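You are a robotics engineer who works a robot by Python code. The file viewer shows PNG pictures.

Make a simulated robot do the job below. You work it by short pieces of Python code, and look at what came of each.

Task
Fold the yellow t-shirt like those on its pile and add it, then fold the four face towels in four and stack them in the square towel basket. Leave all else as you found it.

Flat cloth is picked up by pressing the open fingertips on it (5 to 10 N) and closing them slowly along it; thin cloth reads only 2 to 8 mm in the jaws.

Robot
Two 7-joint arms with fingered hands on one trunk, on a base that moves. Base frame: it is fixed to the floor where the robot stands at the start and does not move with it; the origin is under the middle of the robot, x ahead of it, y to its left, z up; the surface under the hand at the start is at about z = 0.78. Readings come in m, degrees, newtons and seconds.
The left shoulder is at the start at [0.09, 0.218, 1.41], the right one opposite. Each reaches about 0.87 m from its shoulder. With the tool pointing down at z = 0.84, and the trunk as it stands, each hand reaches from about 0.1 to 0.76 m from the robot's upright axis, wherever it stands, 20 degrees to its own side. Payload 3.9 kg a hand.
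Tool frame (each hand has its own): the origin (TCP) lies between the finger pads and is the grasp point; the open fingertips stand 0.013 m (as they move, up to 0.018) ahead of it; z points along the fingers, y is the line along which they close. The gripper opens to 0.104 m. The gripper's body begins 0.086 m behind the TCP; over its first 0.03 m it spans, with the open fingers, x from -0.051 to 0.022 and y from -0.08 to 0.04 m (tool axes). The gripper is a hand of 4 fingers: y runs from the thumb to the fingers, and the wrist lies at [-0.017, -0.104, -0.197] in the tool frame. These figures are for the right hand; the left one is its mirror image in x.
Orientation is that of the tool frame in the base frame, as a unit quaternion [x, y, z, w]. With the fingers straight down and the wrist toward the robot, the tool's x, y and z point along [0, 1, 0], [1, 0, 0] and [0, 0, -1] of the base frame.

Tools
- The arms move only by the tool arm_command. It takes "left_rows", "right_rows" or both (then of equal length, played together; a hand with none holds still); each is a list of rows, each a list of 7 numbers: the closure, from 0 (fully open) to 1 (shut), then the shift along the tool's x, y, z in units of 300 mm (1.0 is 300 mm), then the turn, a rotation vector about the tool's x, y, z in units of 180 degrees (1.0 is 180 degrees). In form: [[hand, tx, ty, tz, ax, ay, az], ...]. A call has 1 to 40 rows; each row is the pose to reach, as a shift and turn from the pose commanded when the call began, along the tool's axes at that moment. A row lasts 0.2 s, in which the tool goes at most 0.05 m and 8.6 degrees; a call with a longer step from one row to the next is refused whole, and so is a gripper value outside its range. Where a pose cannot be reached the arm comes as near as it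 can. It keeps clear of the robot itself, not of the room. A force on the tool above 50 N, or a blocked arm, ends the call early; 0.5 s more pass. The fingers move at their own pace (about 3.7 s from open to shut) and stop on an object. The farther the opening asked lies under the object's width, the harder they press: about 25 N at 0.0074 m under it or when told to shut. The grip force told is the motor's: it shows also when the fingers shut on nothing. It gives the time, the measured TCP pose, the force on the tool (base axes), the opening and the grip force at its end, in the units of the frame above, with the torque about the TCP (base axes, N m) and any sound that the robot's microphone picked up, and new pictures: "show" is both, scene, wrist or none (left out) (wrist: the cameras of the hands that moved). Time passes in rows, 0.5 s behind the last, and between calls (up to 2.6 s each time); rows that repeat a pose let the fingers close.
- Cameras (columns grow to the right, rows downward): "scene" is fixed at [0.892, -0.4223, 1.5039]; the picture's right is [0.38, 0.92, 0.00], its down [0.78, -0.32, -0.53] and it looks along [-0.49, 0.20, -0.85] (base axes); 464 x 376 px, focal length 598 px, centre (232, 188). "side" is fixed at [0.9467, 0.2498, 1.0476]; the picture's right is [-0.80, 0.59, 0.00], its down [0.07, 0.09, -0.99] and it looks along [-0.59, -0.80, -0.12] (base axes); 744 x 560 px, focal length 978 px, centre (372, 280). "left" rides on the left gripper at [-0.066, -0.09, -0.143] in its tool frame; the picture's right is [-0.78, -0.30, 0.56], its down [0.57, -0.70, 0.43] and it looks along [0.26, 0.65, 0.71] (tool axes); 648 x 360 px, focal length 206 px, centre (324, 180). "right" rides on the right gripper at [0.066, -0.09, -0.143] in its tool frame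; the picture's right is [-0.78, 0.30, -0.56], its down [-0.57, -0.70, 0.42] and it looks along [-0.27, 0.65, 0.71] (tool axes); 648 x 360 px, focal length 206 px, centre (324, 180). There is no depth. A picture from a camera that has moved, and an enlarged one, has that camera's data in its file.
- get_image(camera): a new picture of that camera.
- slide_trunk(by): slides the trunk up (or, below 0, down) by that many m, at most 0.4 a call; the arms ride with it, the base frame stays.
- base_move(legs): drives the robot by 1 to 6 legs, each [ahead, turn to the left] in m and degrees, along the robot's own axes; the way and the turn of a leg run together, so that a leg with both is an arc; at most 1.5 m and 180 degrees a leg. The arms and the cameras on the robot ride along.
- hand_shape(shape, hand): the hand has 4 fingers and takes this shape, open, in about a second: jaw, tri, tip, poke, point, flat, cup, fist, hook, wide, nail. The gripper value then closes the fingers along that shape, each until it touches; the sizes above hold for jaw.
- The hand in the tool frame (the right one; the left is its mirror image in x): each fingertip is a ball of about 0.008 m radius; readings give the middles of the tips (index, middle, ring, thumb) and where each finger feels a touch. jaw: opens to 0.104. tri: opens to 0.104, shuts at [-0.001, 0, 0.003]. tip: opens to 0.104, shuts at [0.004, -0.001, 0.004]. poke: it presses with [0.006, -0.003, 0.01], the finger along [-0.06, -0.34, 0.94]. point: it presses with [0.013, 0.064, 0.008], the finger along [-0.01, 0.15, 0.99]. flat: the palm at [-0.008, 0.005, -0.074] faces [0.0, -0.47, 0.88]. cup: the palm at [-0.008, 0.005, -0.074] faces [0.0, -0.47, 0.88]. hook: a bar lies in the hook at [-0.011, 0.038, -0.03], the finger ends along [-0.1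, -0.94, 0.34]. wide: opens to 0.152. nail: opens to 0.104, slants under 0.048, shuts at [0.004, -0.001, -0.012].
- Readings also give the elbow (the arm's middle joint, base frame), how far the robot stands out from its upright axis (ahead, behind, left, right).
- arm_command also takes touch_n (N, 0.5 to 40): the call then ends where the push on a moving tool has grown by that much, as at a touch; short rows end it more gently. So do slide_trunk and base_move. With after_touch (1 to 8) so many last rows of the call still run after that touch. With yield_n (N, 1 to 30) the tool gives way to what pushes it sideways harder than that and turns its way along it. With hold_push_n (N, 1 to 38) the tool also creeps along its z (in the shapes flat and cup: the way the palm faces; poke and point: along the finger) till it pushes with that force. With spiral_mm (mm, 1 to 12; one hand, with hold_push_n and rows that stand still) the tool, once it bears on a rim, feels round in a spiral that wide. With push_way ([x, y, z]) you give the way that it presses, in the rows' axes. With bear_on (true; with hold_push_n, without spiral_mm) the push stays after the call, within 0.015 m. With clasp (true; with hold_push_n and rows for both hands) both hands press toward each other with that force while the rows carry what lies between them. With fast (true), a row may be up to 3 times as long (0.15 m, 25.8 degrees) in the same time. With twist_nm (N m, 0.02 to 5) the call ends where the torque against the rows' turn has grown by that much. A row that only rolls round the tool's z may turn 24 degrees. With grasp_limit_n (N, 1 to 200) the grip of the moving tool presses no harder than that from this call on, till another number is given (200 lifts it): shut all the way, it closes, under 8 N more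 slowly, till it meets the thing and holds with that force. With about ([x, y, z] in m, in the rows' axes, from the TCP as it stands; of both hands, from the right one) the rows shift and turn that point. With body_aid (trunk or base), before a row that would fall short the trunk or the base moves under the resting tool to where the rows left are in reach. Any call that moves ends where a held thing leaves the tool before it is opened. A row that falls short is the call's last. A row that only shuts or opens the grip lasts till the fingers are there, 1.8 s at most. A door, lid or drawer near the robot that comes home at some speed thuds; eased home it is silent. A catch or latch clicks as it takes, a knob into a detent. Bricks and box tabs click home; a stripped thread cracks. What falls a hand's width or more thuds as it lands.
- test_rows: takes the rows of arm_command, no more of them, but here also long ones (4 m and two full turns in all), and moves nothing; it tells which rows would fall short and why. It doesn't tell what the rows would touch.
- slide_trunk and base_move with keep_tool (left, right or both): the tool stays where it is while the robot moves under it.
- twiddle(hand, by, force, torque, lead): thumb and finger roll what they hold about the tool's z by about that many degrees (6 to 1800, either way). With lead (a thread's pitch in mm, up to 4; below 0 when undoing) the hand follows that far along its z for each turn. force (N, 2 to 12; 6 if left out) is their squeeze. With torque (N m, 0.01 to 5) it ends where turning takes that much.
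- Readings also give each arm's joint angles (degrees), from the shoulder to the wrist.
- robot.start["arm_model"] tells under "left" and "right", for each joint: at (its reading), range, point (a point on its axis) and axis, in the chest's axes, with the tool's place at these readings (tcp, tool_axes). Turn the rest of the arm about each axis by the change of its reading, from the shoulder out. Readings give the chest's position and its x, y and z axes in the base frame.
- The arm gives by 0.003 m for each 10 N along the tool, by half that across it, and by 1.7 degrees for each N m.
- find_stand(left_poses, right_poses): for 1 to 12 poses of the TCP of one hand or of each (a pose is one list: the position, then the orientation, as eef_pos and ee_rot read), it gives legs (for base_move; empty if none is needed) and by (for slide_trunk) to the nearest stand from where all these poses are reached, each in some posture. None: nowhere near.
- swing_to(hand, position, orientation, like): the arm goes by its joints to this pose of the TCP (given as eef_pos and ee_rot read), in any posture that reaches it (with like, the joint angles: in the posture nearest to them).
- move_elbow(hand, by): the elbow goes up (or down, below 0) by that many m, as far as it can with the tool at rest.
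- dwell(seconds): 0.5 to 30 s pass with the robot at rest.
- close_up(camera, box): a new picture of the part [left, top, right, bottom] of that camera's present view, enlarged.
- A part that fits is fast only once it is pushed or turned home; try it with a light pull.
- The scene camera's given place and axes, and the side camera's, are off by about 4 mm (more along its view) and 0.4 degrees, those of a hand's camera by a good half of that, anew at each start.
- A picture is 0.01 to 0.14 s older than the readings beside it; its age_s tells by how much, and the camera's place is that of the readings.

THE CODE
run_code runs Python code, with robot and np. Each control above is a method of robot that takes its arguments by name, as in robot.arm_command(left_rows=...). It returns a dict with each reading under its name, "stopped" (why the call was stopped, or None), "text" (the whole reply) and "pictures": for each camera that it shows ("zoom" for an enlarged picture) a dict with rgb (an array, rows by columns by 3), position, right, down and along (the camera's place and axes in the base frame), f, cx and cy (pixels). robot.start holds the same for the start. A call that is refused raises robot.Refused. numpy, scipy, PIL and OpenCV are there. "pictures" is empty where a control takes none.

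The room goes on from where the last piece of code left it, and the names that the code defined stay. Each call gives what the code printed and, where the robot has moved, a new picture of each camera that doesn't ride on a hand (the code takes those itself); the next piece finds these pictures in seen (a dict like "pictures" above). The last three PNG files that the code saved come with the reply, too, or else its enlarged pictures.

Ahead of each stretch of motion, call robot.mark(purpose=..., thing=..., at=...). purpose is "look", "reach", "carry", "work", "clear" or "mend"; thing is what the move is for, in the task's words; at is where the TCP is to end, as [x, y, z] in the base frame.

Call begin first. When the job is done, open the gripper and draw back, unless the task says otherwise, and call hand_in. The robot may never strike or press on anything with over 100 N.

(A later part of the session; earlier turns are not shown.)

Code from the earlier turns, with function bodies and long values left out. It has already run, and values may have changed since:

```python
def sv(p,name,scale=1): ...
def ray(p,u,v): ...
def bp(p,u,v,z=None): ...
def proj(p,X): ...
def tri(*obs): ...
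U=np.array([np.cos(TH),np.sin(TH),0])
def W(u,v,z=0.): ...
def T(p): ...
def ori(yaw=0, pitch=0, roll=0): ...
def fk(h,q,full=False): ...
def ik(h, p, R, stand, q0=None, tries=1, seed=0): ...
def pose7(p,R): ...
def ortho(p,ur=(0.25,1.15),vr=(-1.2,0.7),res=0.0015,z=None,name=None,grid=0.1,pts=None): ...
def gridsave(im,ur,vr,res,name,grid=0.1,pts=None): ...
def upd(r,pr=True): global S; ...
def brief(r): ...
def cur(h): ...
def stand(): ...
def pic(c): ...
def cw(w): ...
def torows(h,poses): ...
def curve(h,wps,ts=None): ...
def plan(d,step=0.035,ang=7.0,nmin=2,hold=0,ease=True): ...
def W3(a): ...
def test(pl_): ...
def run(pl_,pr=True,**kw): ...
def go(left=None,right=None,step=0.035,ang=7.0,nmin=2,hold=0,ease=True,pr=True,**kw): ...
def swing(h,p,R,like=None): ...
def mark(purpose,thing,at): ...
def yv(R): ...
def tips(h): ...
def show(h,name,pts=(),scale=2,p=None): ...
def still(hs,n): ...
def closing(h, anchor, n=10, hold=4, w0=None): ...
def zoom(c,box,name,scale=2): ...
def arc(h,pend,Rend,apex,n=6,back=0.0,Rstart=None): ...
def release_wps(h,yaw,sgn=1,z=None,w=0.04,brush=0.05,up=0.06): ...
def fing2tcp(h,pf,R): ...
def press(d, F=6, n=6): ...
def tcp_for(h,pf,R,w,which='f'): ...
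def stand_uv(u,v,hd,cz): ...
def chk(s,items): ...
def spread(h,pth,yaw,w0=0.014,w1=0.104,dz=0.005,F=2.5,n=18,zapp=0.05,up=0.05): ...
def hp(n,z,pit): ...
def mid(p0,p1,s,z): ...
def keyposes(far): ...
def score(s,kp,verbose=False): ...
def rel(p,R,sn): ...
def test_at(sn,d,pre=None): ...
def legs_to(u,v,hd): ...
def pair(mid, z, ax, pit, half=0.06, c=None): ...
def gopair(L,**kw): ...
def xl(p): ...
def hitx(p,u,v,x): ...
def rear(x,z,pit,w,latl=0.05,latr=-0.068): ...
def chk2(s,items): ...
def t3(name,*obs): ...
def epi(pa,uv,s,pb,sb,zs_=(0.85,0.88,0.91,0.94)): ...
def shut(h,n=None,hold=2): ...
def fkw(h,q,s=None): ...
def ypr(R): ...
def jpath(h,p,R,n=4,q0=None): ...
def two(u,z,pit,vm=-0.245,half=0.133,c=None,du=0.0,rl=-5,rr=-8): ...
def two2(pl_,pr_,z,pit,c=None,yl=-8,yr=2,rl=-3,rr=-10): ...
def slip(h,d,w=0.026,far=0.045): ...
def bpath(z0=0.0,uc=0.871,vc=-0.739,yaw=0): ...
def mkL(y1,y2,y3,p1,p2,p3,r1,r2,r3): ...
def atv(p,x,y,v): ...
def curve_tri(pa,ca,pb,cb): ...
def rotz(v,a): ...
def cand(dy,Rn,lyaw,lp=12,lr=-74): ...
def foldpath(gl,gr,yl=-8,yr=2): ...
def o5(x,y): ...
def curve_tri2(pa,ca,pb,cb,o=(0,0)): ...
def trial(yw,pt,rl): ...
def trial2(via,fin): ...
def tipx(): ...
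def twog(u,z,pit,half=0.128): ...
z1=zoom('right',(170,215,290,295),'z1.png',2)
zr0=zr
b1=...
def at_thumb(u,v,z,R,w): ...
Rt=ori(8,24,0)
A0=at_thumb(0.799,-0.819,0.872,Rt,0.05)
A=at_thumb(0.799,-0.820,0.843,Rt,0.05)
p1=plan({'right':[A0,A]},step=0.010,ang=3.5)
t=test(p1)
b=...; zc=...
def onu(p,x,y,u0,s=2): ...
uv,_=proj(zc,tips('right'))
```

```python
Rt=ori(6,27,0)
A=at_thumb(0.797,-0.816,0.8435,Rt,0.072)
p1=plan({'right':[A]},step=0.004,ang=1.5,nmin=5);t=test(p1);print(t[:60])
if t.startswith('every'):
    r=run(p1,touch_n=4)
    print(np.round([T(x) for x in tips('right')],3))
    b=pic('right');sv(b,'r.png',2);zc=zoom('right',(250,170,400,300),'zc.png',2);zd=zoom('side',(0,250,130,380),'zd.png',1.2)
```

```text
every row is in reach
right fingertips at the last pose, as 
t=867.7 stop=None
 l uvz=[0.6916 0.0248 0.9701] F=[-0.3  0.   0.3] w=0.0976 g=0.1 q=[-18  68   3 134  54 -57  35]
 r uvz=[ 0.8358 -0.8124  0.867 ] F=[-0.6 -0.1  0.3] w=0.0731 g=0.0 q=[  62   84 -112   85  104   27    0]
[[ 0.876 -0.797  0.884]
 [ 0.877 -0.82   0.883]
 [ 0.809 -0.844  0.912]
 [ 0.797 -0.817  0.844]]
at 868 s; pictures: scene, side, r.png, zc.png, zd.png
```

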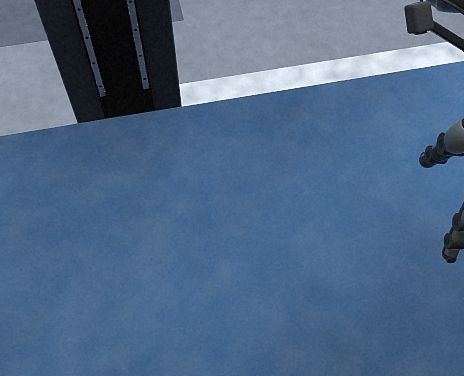

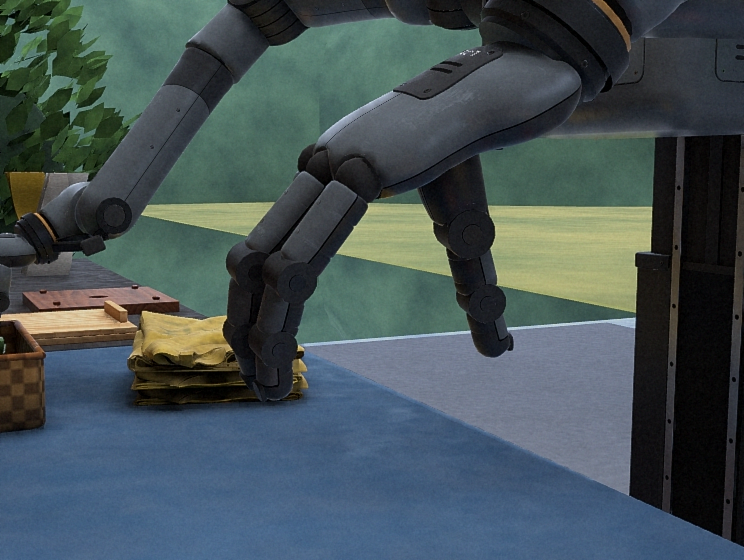

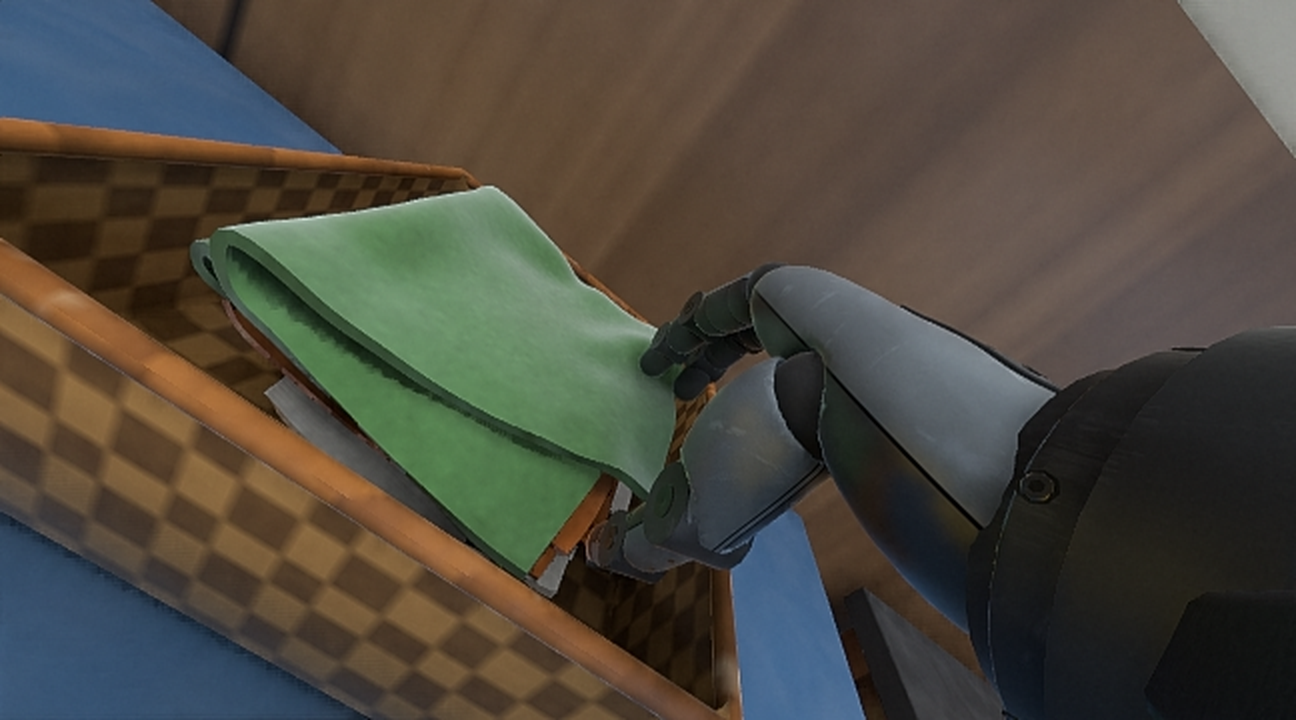

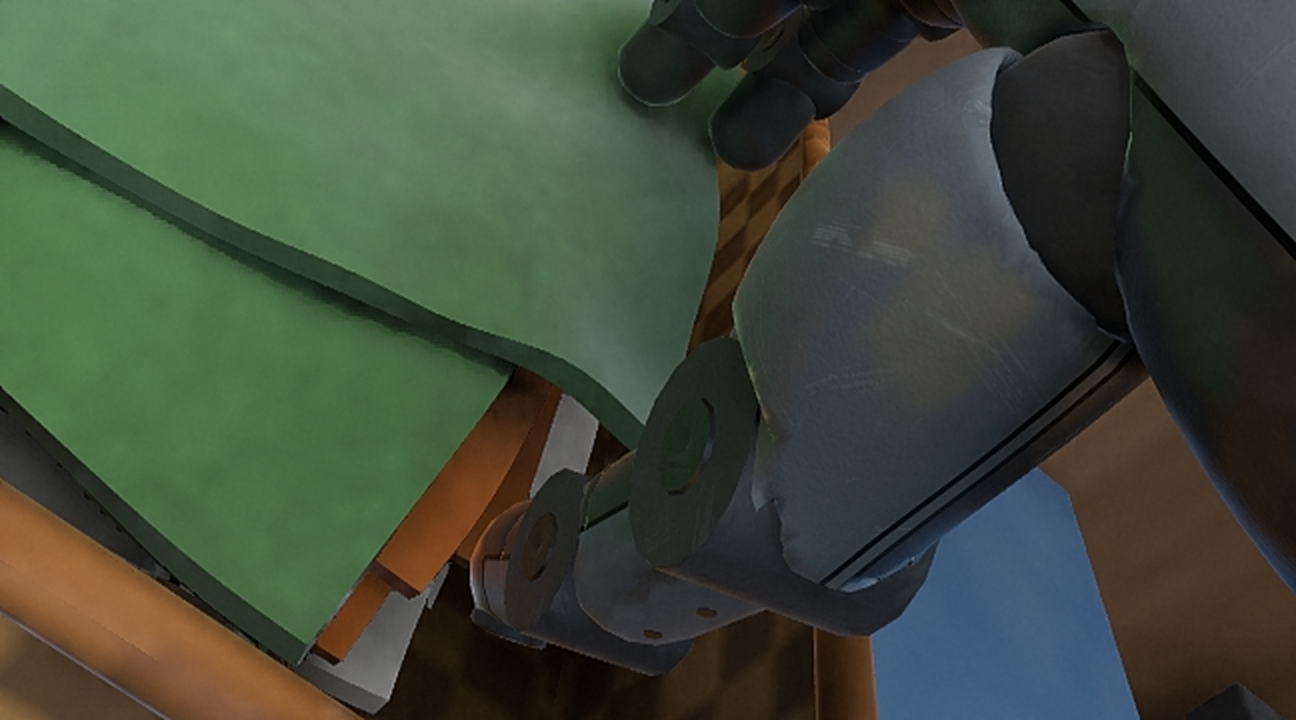

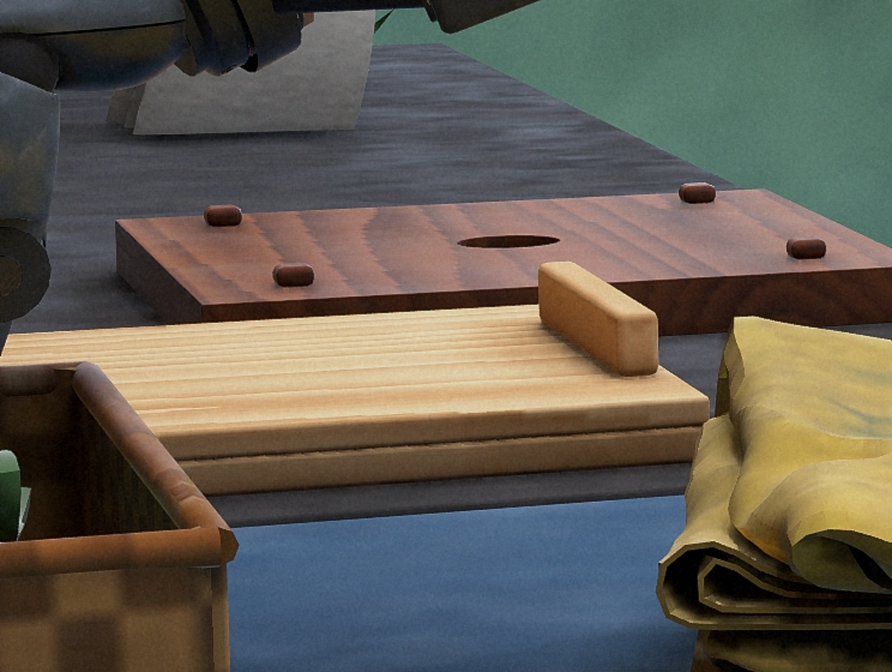

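```python
for (x,y),u0 in [((520,368),0.808),((570,395),0.81),((625,445),0.812)]: print('under edge',onu(zc,x,y,u0))
R_=[at_thumb(0.812,-0.816,0.843,ori(6,32,0),0.063),at_thumb(0.823,-0.815,0.850,ori(6,34,0),0.05),at_thumb(0.826,-0.814,0.862,ori(6,32,0),0.034)]
p1=plan({'right':R_},step=0.0035,ang=1.5);t=test(p1);print(len(p1['right']),t[:60])
if t.startswith('every'):
    mark('mend','green face towel',R_[-1][0])
    r=run(p1,touch_n=5)
    print(np.round([T(x) for x in tips('right')],3))
    b=pic('right');sv(b,'r.png',2);zc=zoom('right',(250,170,400,300),'zc.png',2)
```

```text
under edge [ 0.808  -0.7998  0.863 ]
under edge [ 0.81   -0.8082  0.8627]
under edge [ 0.812  -0.8199  0.8599]
9 every row is in reach
right fingertips at the last pose, as 
t=870.1 stop=None
 l uvz=[0.6916 0.0249 0.9701] F=[-0.4  0.   0.1] w=0.0976 g=0.1 q=[-18  68   3 134  54 -57  35]
 r uvz=[ 0.8458 -0.8113  0.8784] F=[-0.5 -0.3  0.3] w=0.0310 g=0.1 q=[  60   83 -110   84  104   32    0]
[[ 0.867 -0.8    0.888]
 [ 0.869 -0.821  0.889]
 [ 0.815 -0.843  0.921]
 [ 0.827 -0.813  0.863]]
at 870 s; pictures: scene, side, r.png, zc.png
```

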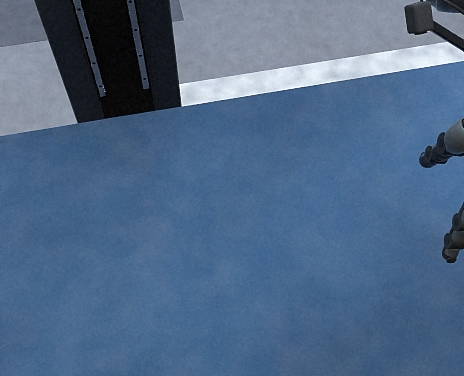

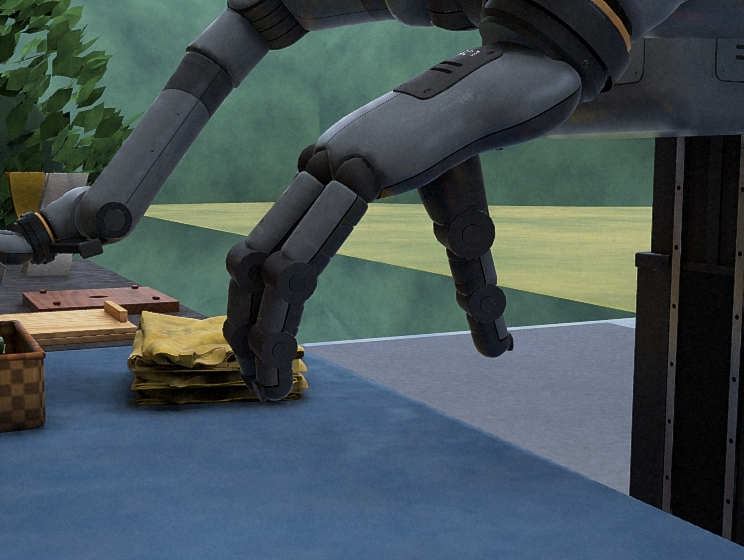

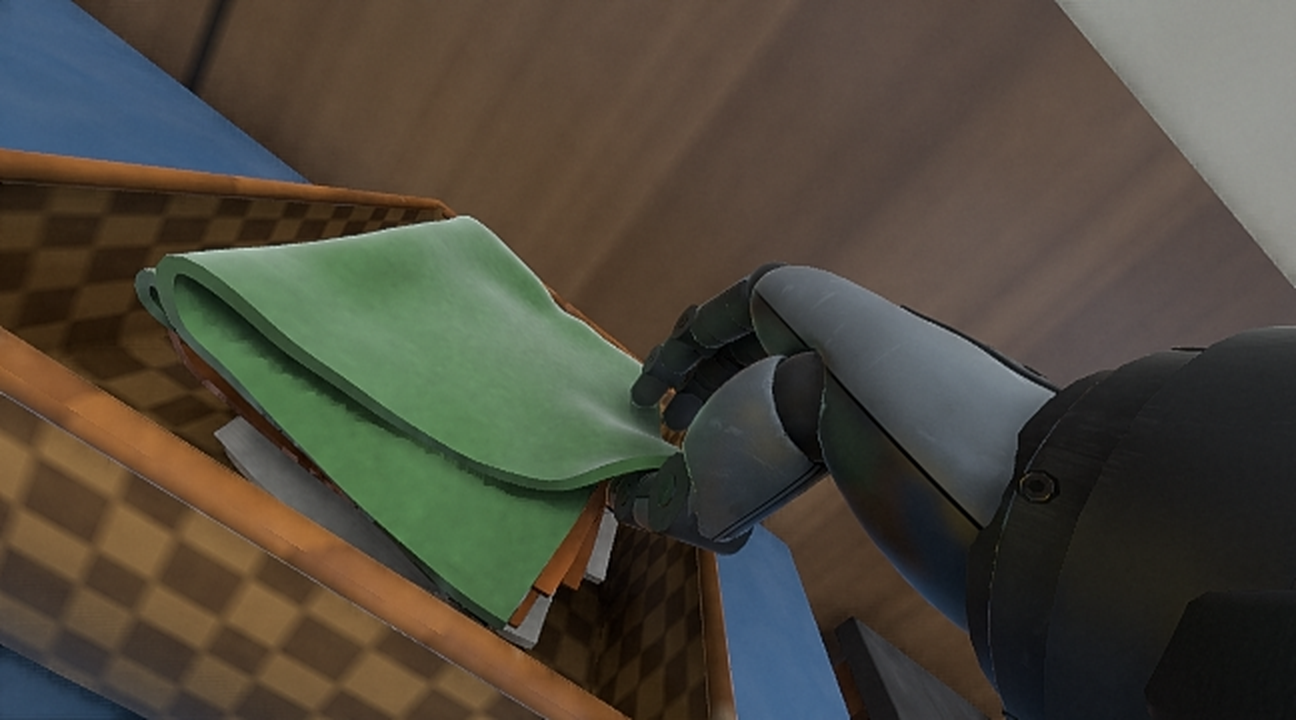

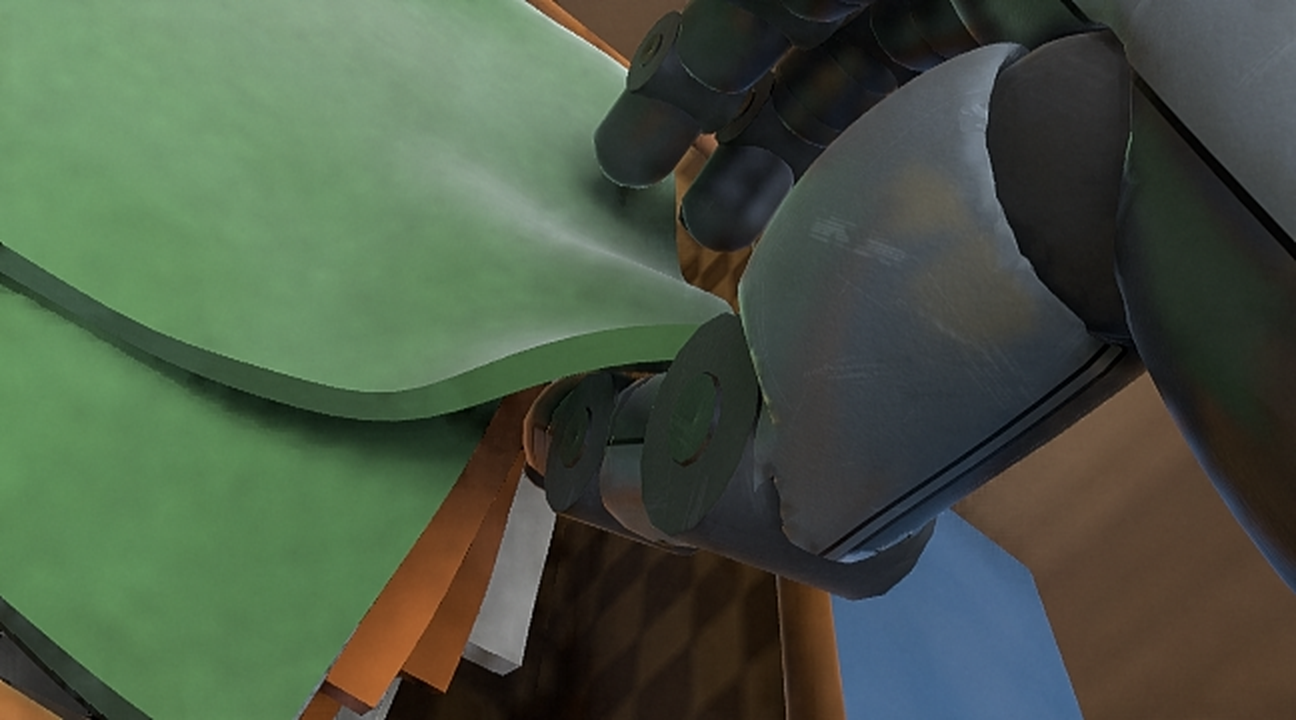

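```python
R_=[at_thumb(0.829,-0.811,0.868,ori(6,32,0),0.015),at_thumb(0.831,-0.810,0.872,ori(6,32,0),0.0)]
p1=plan({'right':R_},step=0.003,ang=1.5,hold=4);t=test(p1);print(len(p1['right']),t[:60])
if t.startswith('every'):
    r=run(p1)
    print(np.round([T(x) for x in tips('right')],3))
    b=pic('right');sv(b,'r.png',2);zc=zoom('right',(250,170,400,300),'zc.png',2)
```

```text
9 every row is in reach
right fingertips at the last pose, as 
t=872.5 stop=None
 l uvz=[0.6916 0.0249 0.9701] F=[-0.5 -0.1  0.1] w=0.0976 g=0.1 q=[-18  68   3 134  54 -57  35]
 r uvz=[ 0.8371 -0.8096  0.8787] F=[ 0.   0.2 -0.1] w=0.0000 g=25.4 q=[  59   85 -110   86  104   33    0]
[[ 0.843 -0.802  0.877]
 [ 0.842 -0.82   0.877]
 [ 0.804 -0.844  0.925]
 [ 0.829 -0.81   0.869]]
at 873 s; pictures: scene, side, r.png, zc.png
```

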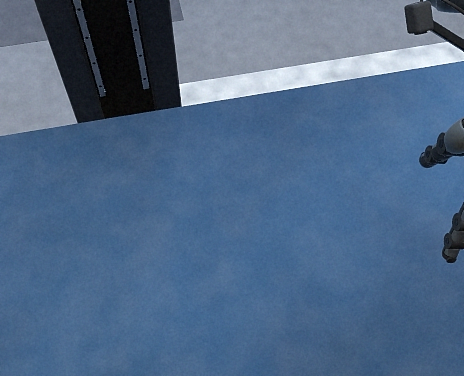

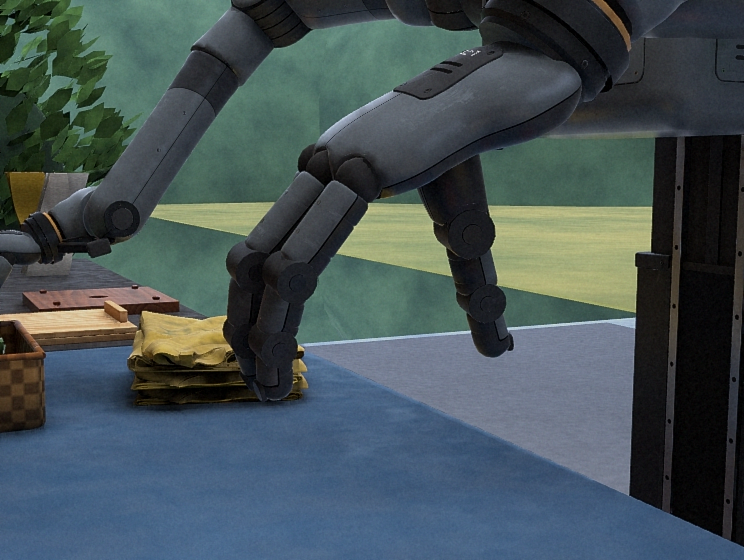

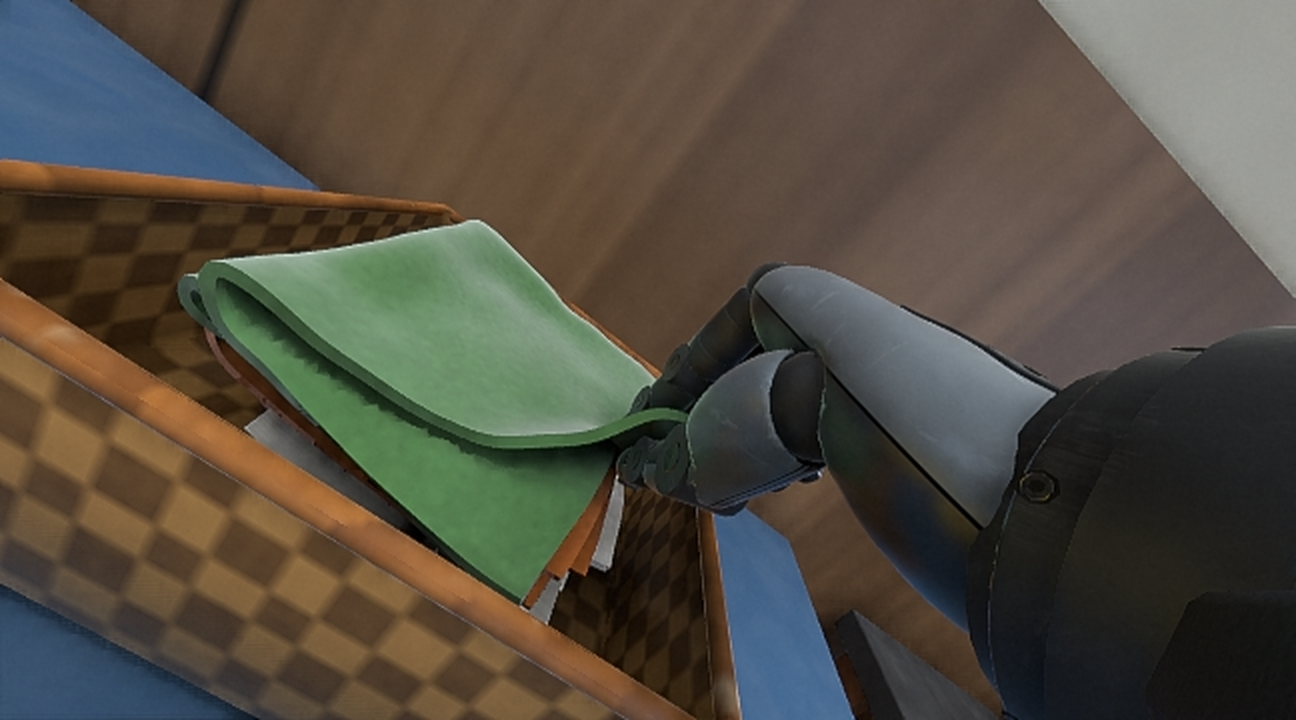

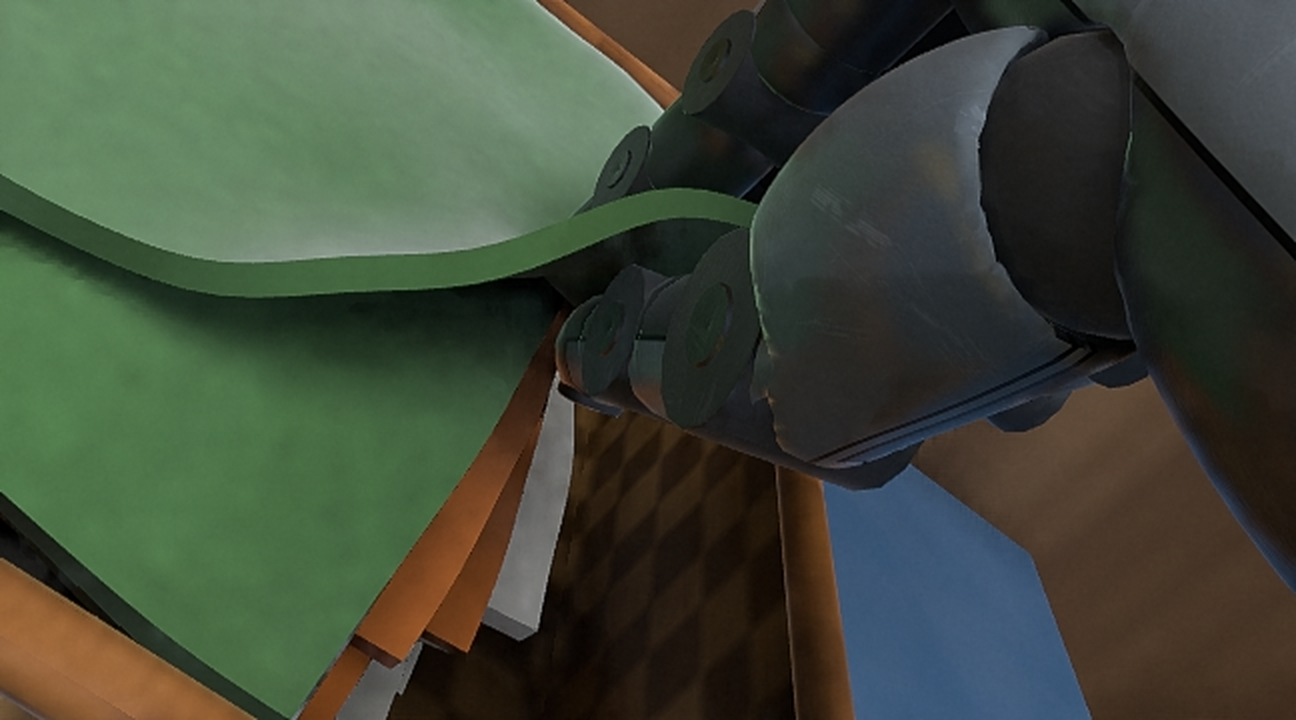

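```python
R_=[(W(0.832,-0.804,0.893),ori(4,31,0),None),(W(0.821,-0.794,0.897),ori(0,30,0),None),(W(0.810,-0.784,0.891),ori(-3,29,0),None)]
p1=plan({'right':R_},step=0.005,ang=2);t=test(p1);print(len(p1['right']),t[:60])
if t.startswith('every'):
    mark('mend','green face towel',R_[-1][0])
    r=run(p1)
    b=pic('right');sv(b,'r.png',2);zc=zoom('right',(60,90,380,330),'zc.png',2)
    ortho(b,ur=(0.72,1.0),vr=(-0.88,-0.60),res=0.0004,z=0.845,name='or.png',grid=0.02);
```

```text
11 every row is in reach
right fingertips at the last pose, as 
t=878.0 stop=None
 l uvz=[0.6916 0.0249 0.9701] F=[-0.4 -0.3  0.2] w=0.0976 g=0.0 q=[-18  68   3 134  54 -57  35]
 r uvz=[ 0.8103 -0.7845  0.8918] F=[-0.1 -0.2  0.2] w=0.0000 g=25.5 q=[  69   91 -112  100  139   30  -31]
at 879 s; pictures: scene, side, r.png, zc.png, or.png
```

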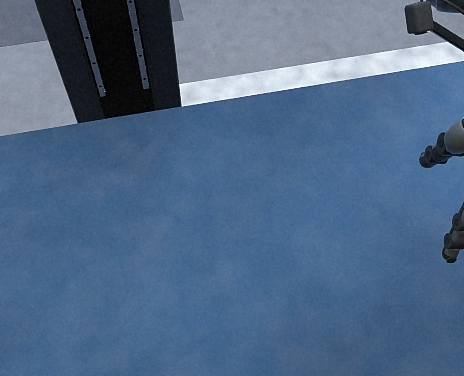

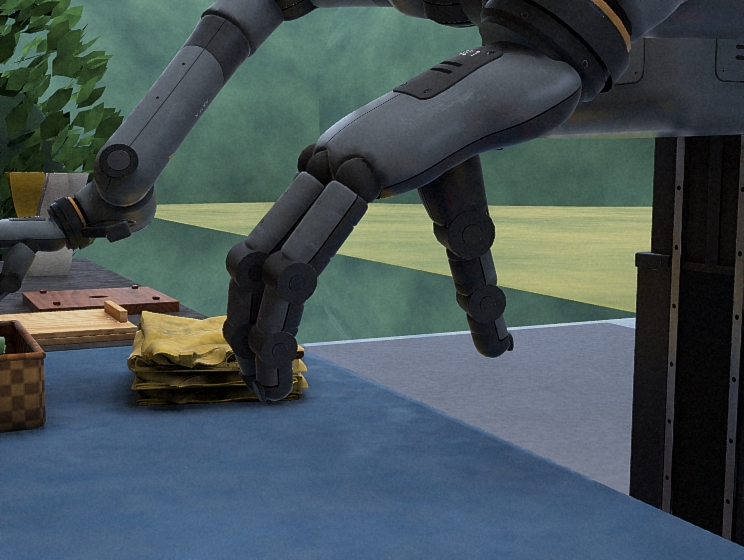

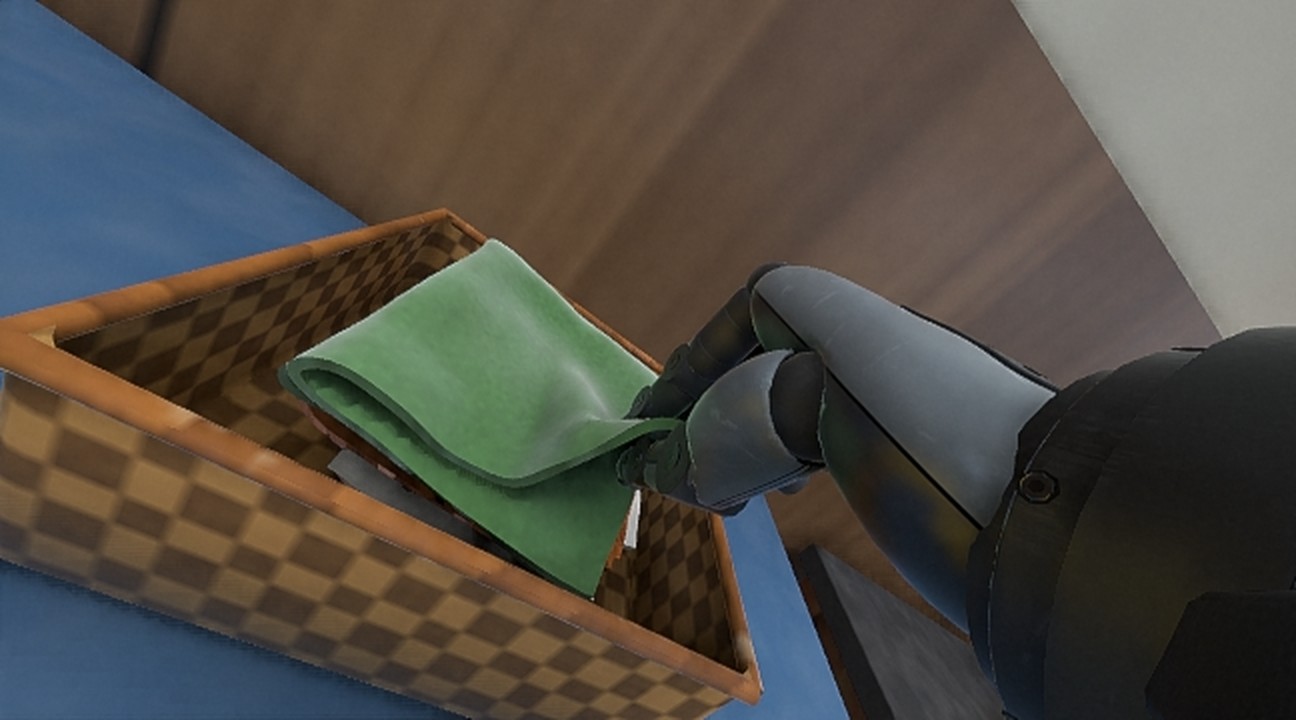

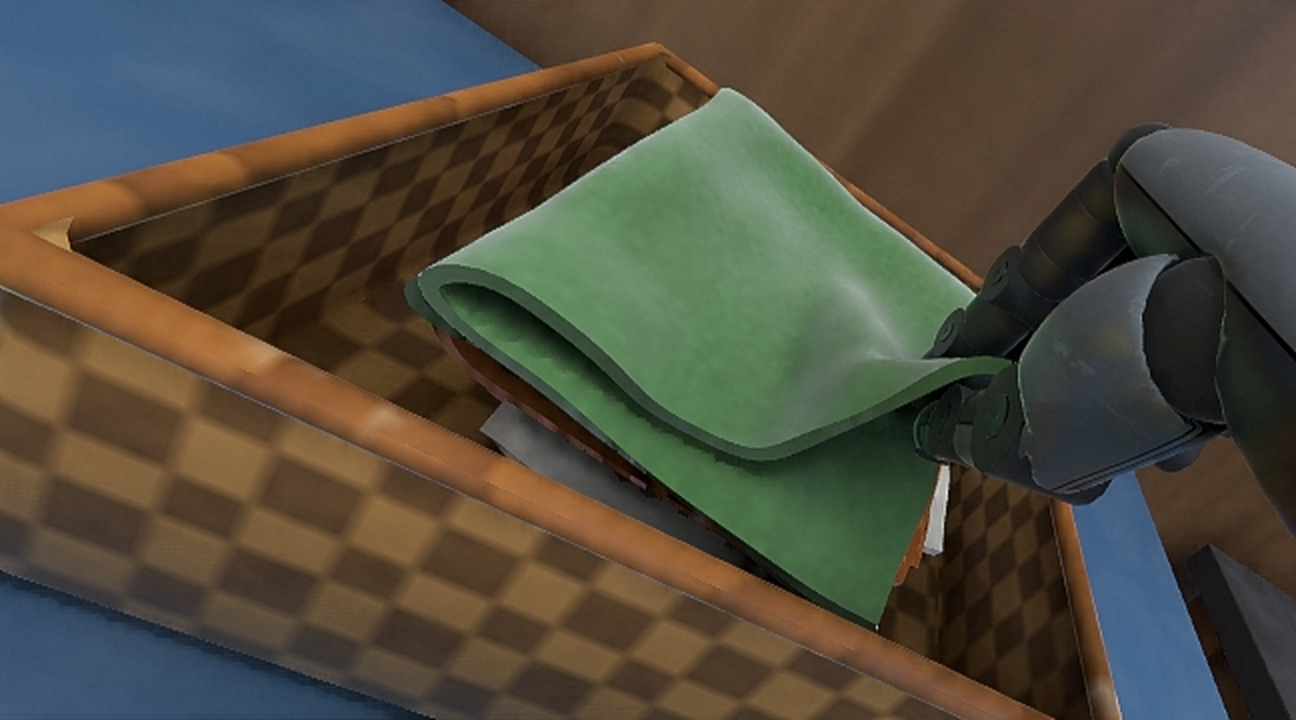

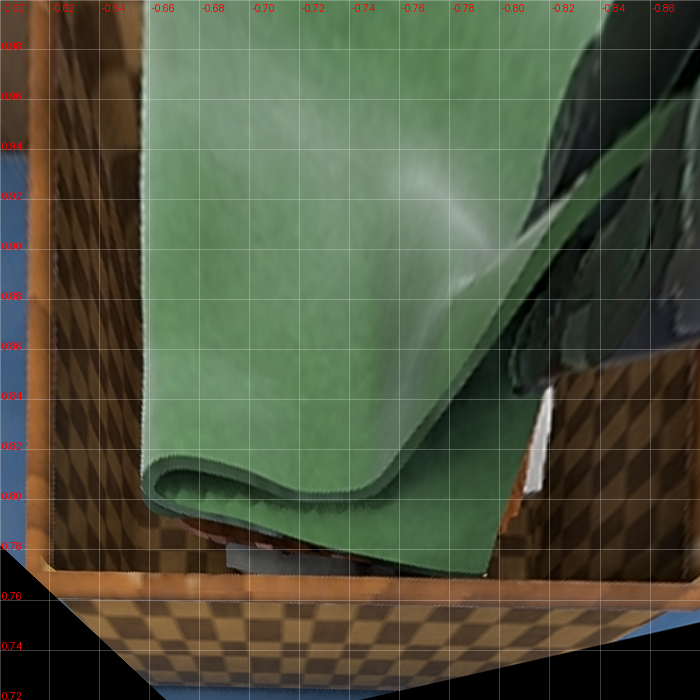

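```python
R_=[(W(0.805,-0.782,0.884),ori(-5,30,0),None),(W(0.803,-0.783,0.874),ori(-6,31,0),None)]
p1=plan({'right':R_},step=0.005,ang=2);t=test(p1);print(len(p1['right']),t[:160])
if t.startswith('every'):
    r=run(p1,touch_n=4)
    b=pic('right');sv(b,'r.png',2);zc=zoom('right',(60,90,380,330),'zc.png',2);zd=zoom('side',(0,250,130,380),'zd.png',1.2)
```

```text
6 every row is in reach
right fingertips at the last pose, as now bent (base frame): [[0.663, -0.905, 0.872], [0.654, -0.921, 0.872], [0.61, -0.929, 0.926], [0.64
t=880.4 stop=None
 l uvz=[0.6916 0.0249 0.9701] F=[-0.5 -0.2  0.2] w=0.0976 g=0.1 q=[-18  68   3 134  54 -57  35]
 r uvz=[ 0.8027 -0.7824  0.8732] F=[-0.1 -0.3  0.7] w=0.0000 g=24.8 q=[  66   89 -112  100  140   36  -30]
at 881 s; pictures: scene, side, r.png, zc.png, zd.png
```

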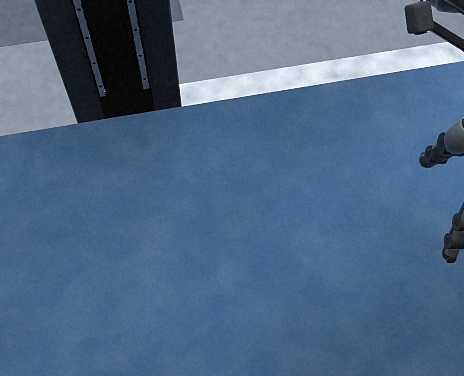

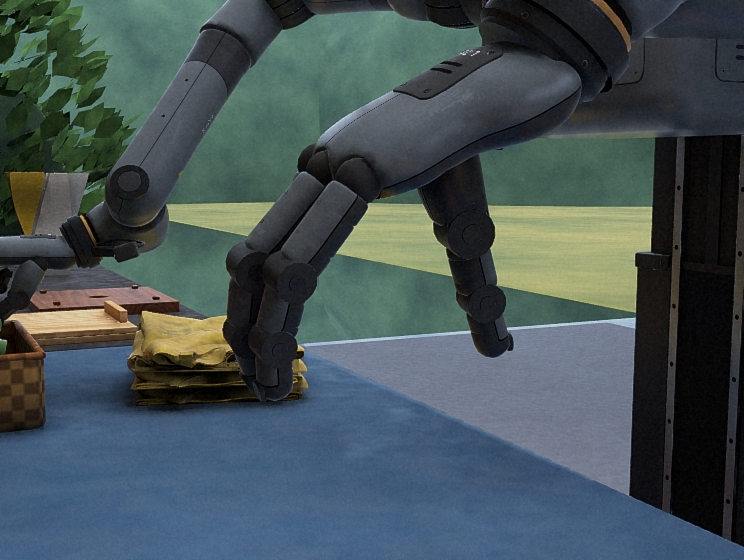

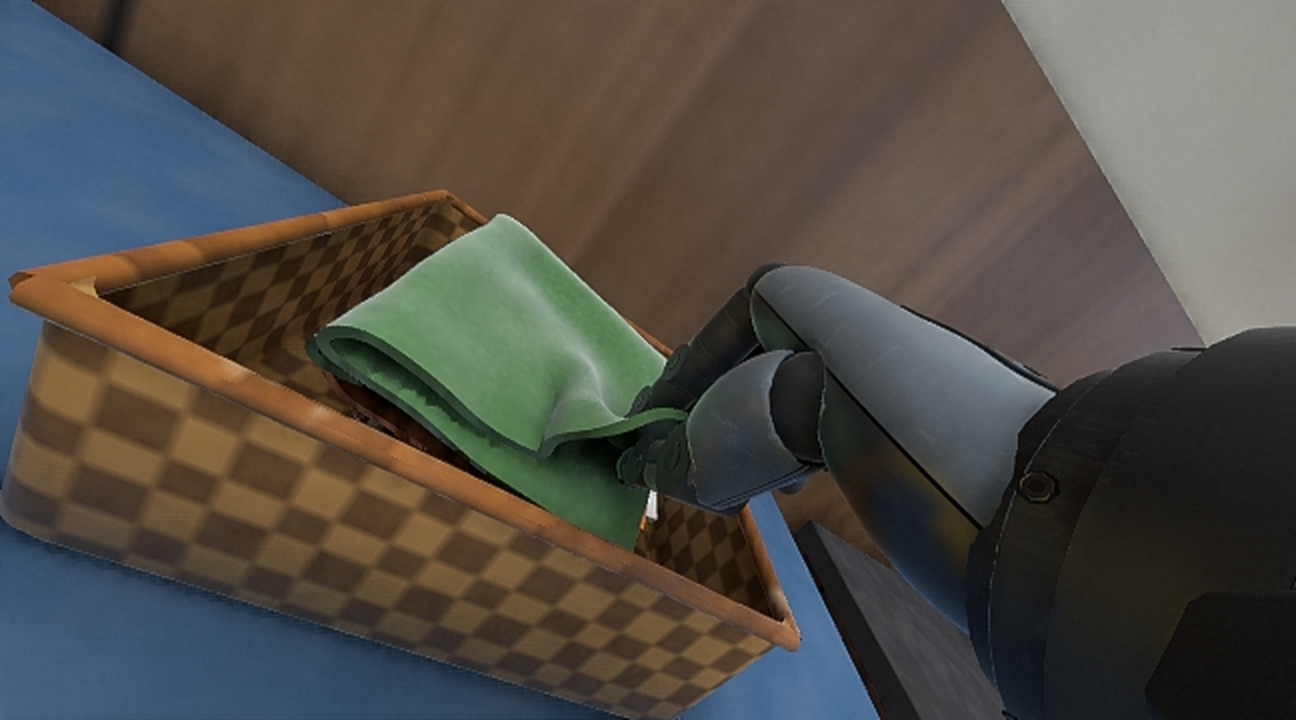

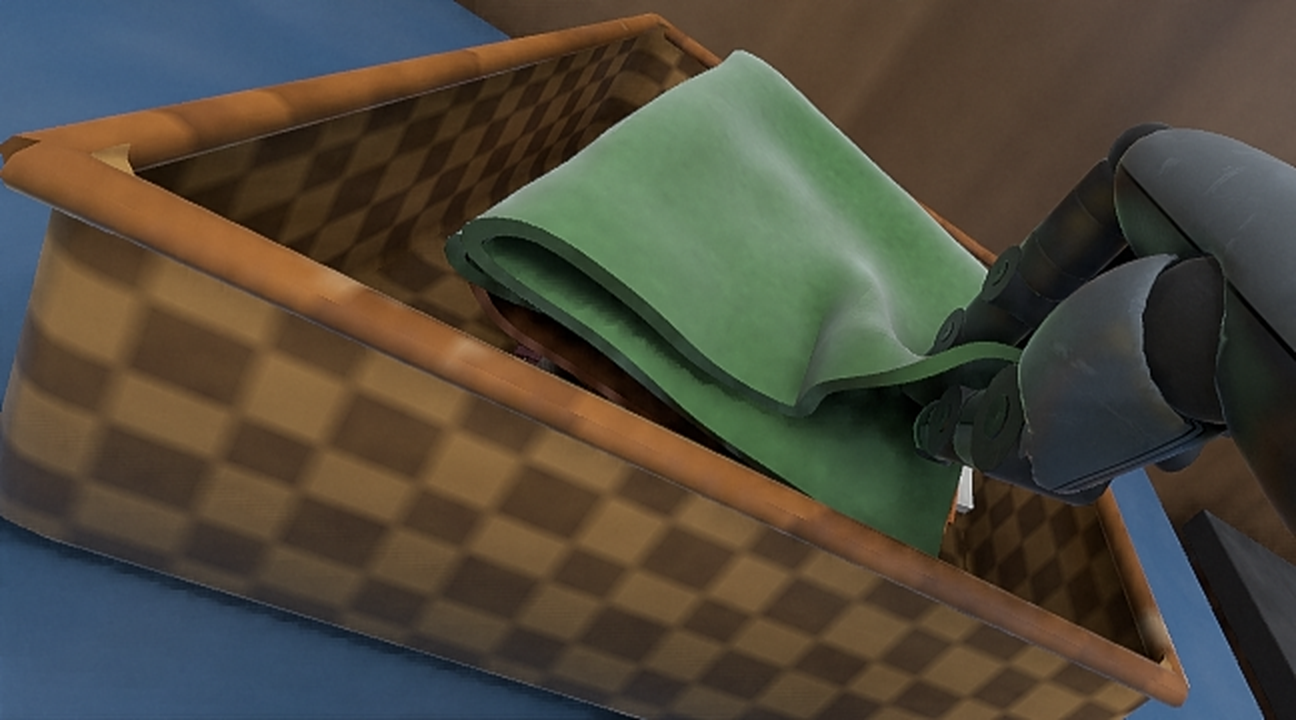

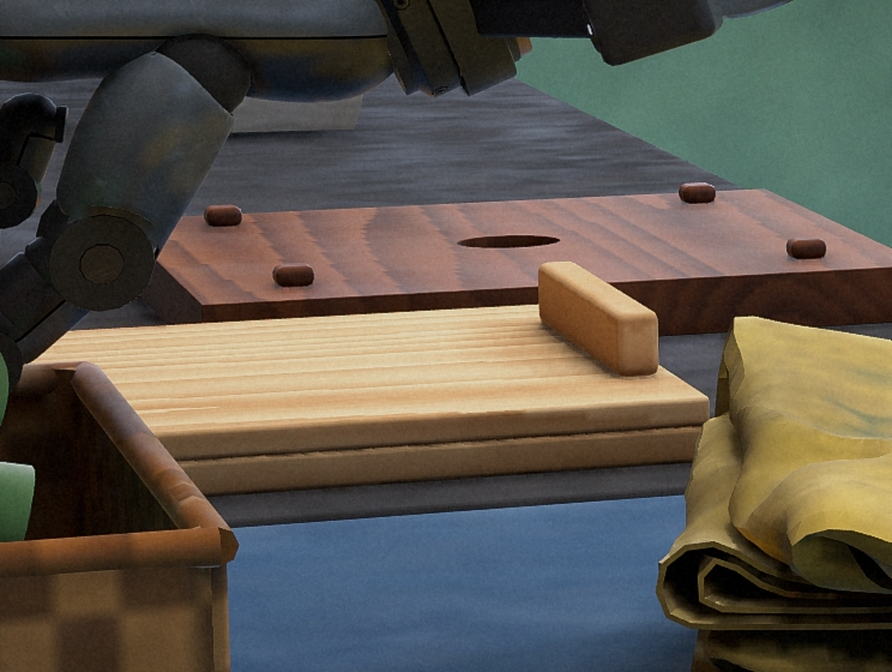

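```python
R_=[at_thumb(0.793,-0.782,0.866,ori(-6,31,0),0.018),at_thumb(0.790,-0.782,0.868,ori(-6,31,0),0.034),at_thumb(0.772,-0.783,0.881,ori(-5,28,0),0.042),at_thumb(0.752,-0.787,0.905,ori(-3,20,0),0.05)]
mark('clear','green face towel',W(0.84,-0.80,1.01))
p1=plan({'right':R_},step=0.005,ang=2.2);t=test(p1);print(len(p1['right']),t[:160])
if t.startswith('every'):
    r=run(p1)
    b=pic('right');sv(b,'r.png',2);zc=zoom('right',(100,90,400,330),'zc.png',2)
```

```text
13 every row is in reach
right fingertips at the last pose, as now bent (base frame): [[0.641, -0.907, 0.917], [0.634, -0.924, 0.918], [0.601, -0.936, 0.978], [0.6
t=884.4 stop=None
 l uvz=[0.6917 0.0249 0.9701] F=[-0.4 -0.2  0.1] w=0.0976 g=0.0 q=[-18  68   3 134  54 -57  35]
 r uvz=[ 0.7827 -0.7883  0.9198] F=[-0.3 -0.2  0.3] w=0.0493 g=0.1 q=[  83   99 -120  103  162   14  -53]
at 884 s; pictures: scene, side, r.png, zc.png
```

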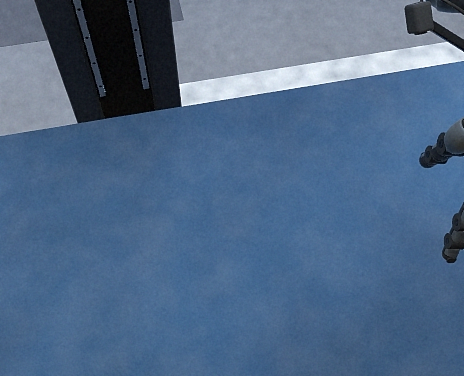

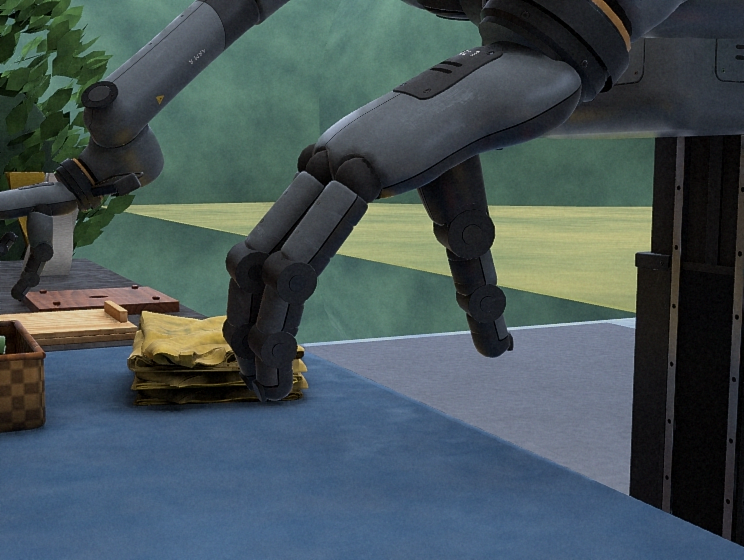

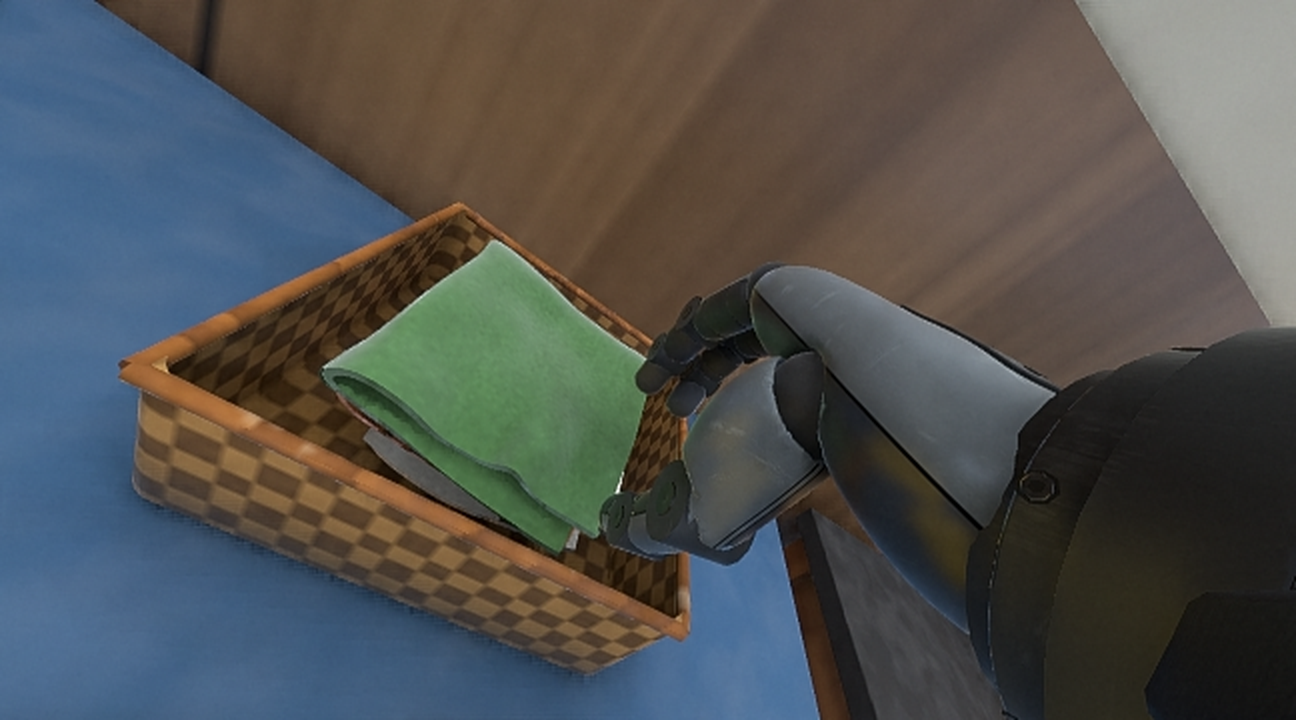

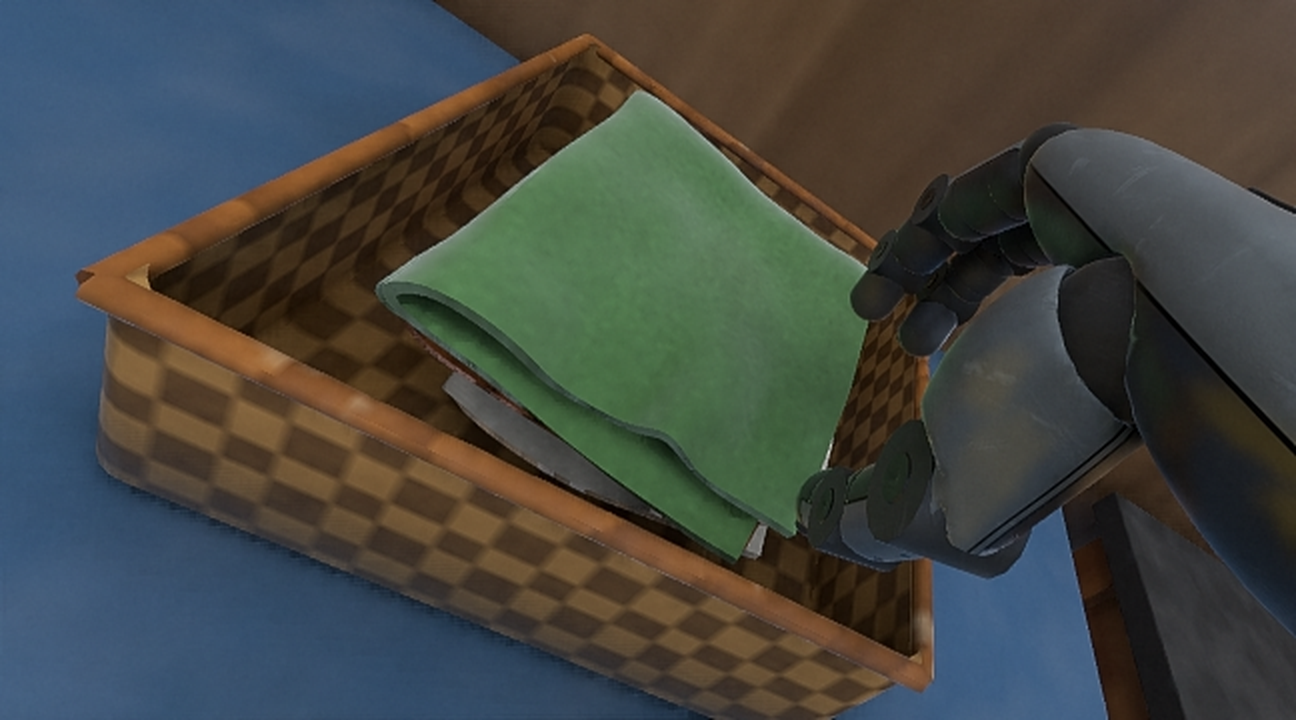

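```python
b3=b;zc3=zc
for cand in ([(W(0.80,-0.795,0.97),ori(3,5,0),cw(0.07)),(W(0.81,-0.80,1.03),ori(5,-10,0),cw(0.095))],
             [(W(0.80,-0.795,0.97),ori(8,10,0),cw(0.07)),(W(0.81,-0.80,1.03),ori(12,-8,0),cw(0.095))],
             [(W(0.79,-0.795,0.97),ori(-5,8,0),cw(0.07)),(W(0.80,-0.80,1.03),ori(-5,-8,0),cw(0.095))]):
    p1=plan({'right':cand},step=0.02,ang=5);t=test(p1);print(t[:250])
    if t.startswith('every'):
        mark('clear','green face towel',cand[-1][0])
        r=run(p1);break
b=pic('right');sv(b,'r.png',2)
uv,_=proj(b,np.array([W(u,v,0.865) for u in (0.74,0.99) for v in (-0.62,-0.865)]))
x0,y0=np.maximum(uv.min(0)-5,0);x1,y1=np.minimum(uv.max(0)+5,(648,360))
zr=zoom('right',(x0,y0,x1,y1),'zr.png',2)
ortho(zr,ur=(0.70,1.02),vr=(-0.90,-0.58),res=0.0004,z=0.862,name='or.png',grid=0.02);
```

```text
right hand would fall short: row 2, 3, 4, 5, 6, 7, 8 (row 2: joint 3, 5 at its end (1 is at the shoulder); short by 0.004 m and 1.0 degrees; another posture of the arm reaches the last pose; with body_aid the robot looks for a place from which the ro
right hand would fall short: row 4, 5 (row 4: joint 3, 5 at its end (1 is at the shoulder); short by 0.018 m and 5.0 degrees; another posture of the arm reaches the last pose; with body_aid the robot looks for a place from which the rows are in reach
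right hand would fall short: row 2, 3, 4, 5, 6, 7 (row 2: joint 3, 5 at its end (1 is at the shoulder); short by 0.015 m and 4.0 degrees; another posture of the arm reaches the last pose; with body_aid the robot looks for a place from which the rows
at 884 s; pictures: scene, side, r.png, zr.png, or.png
```

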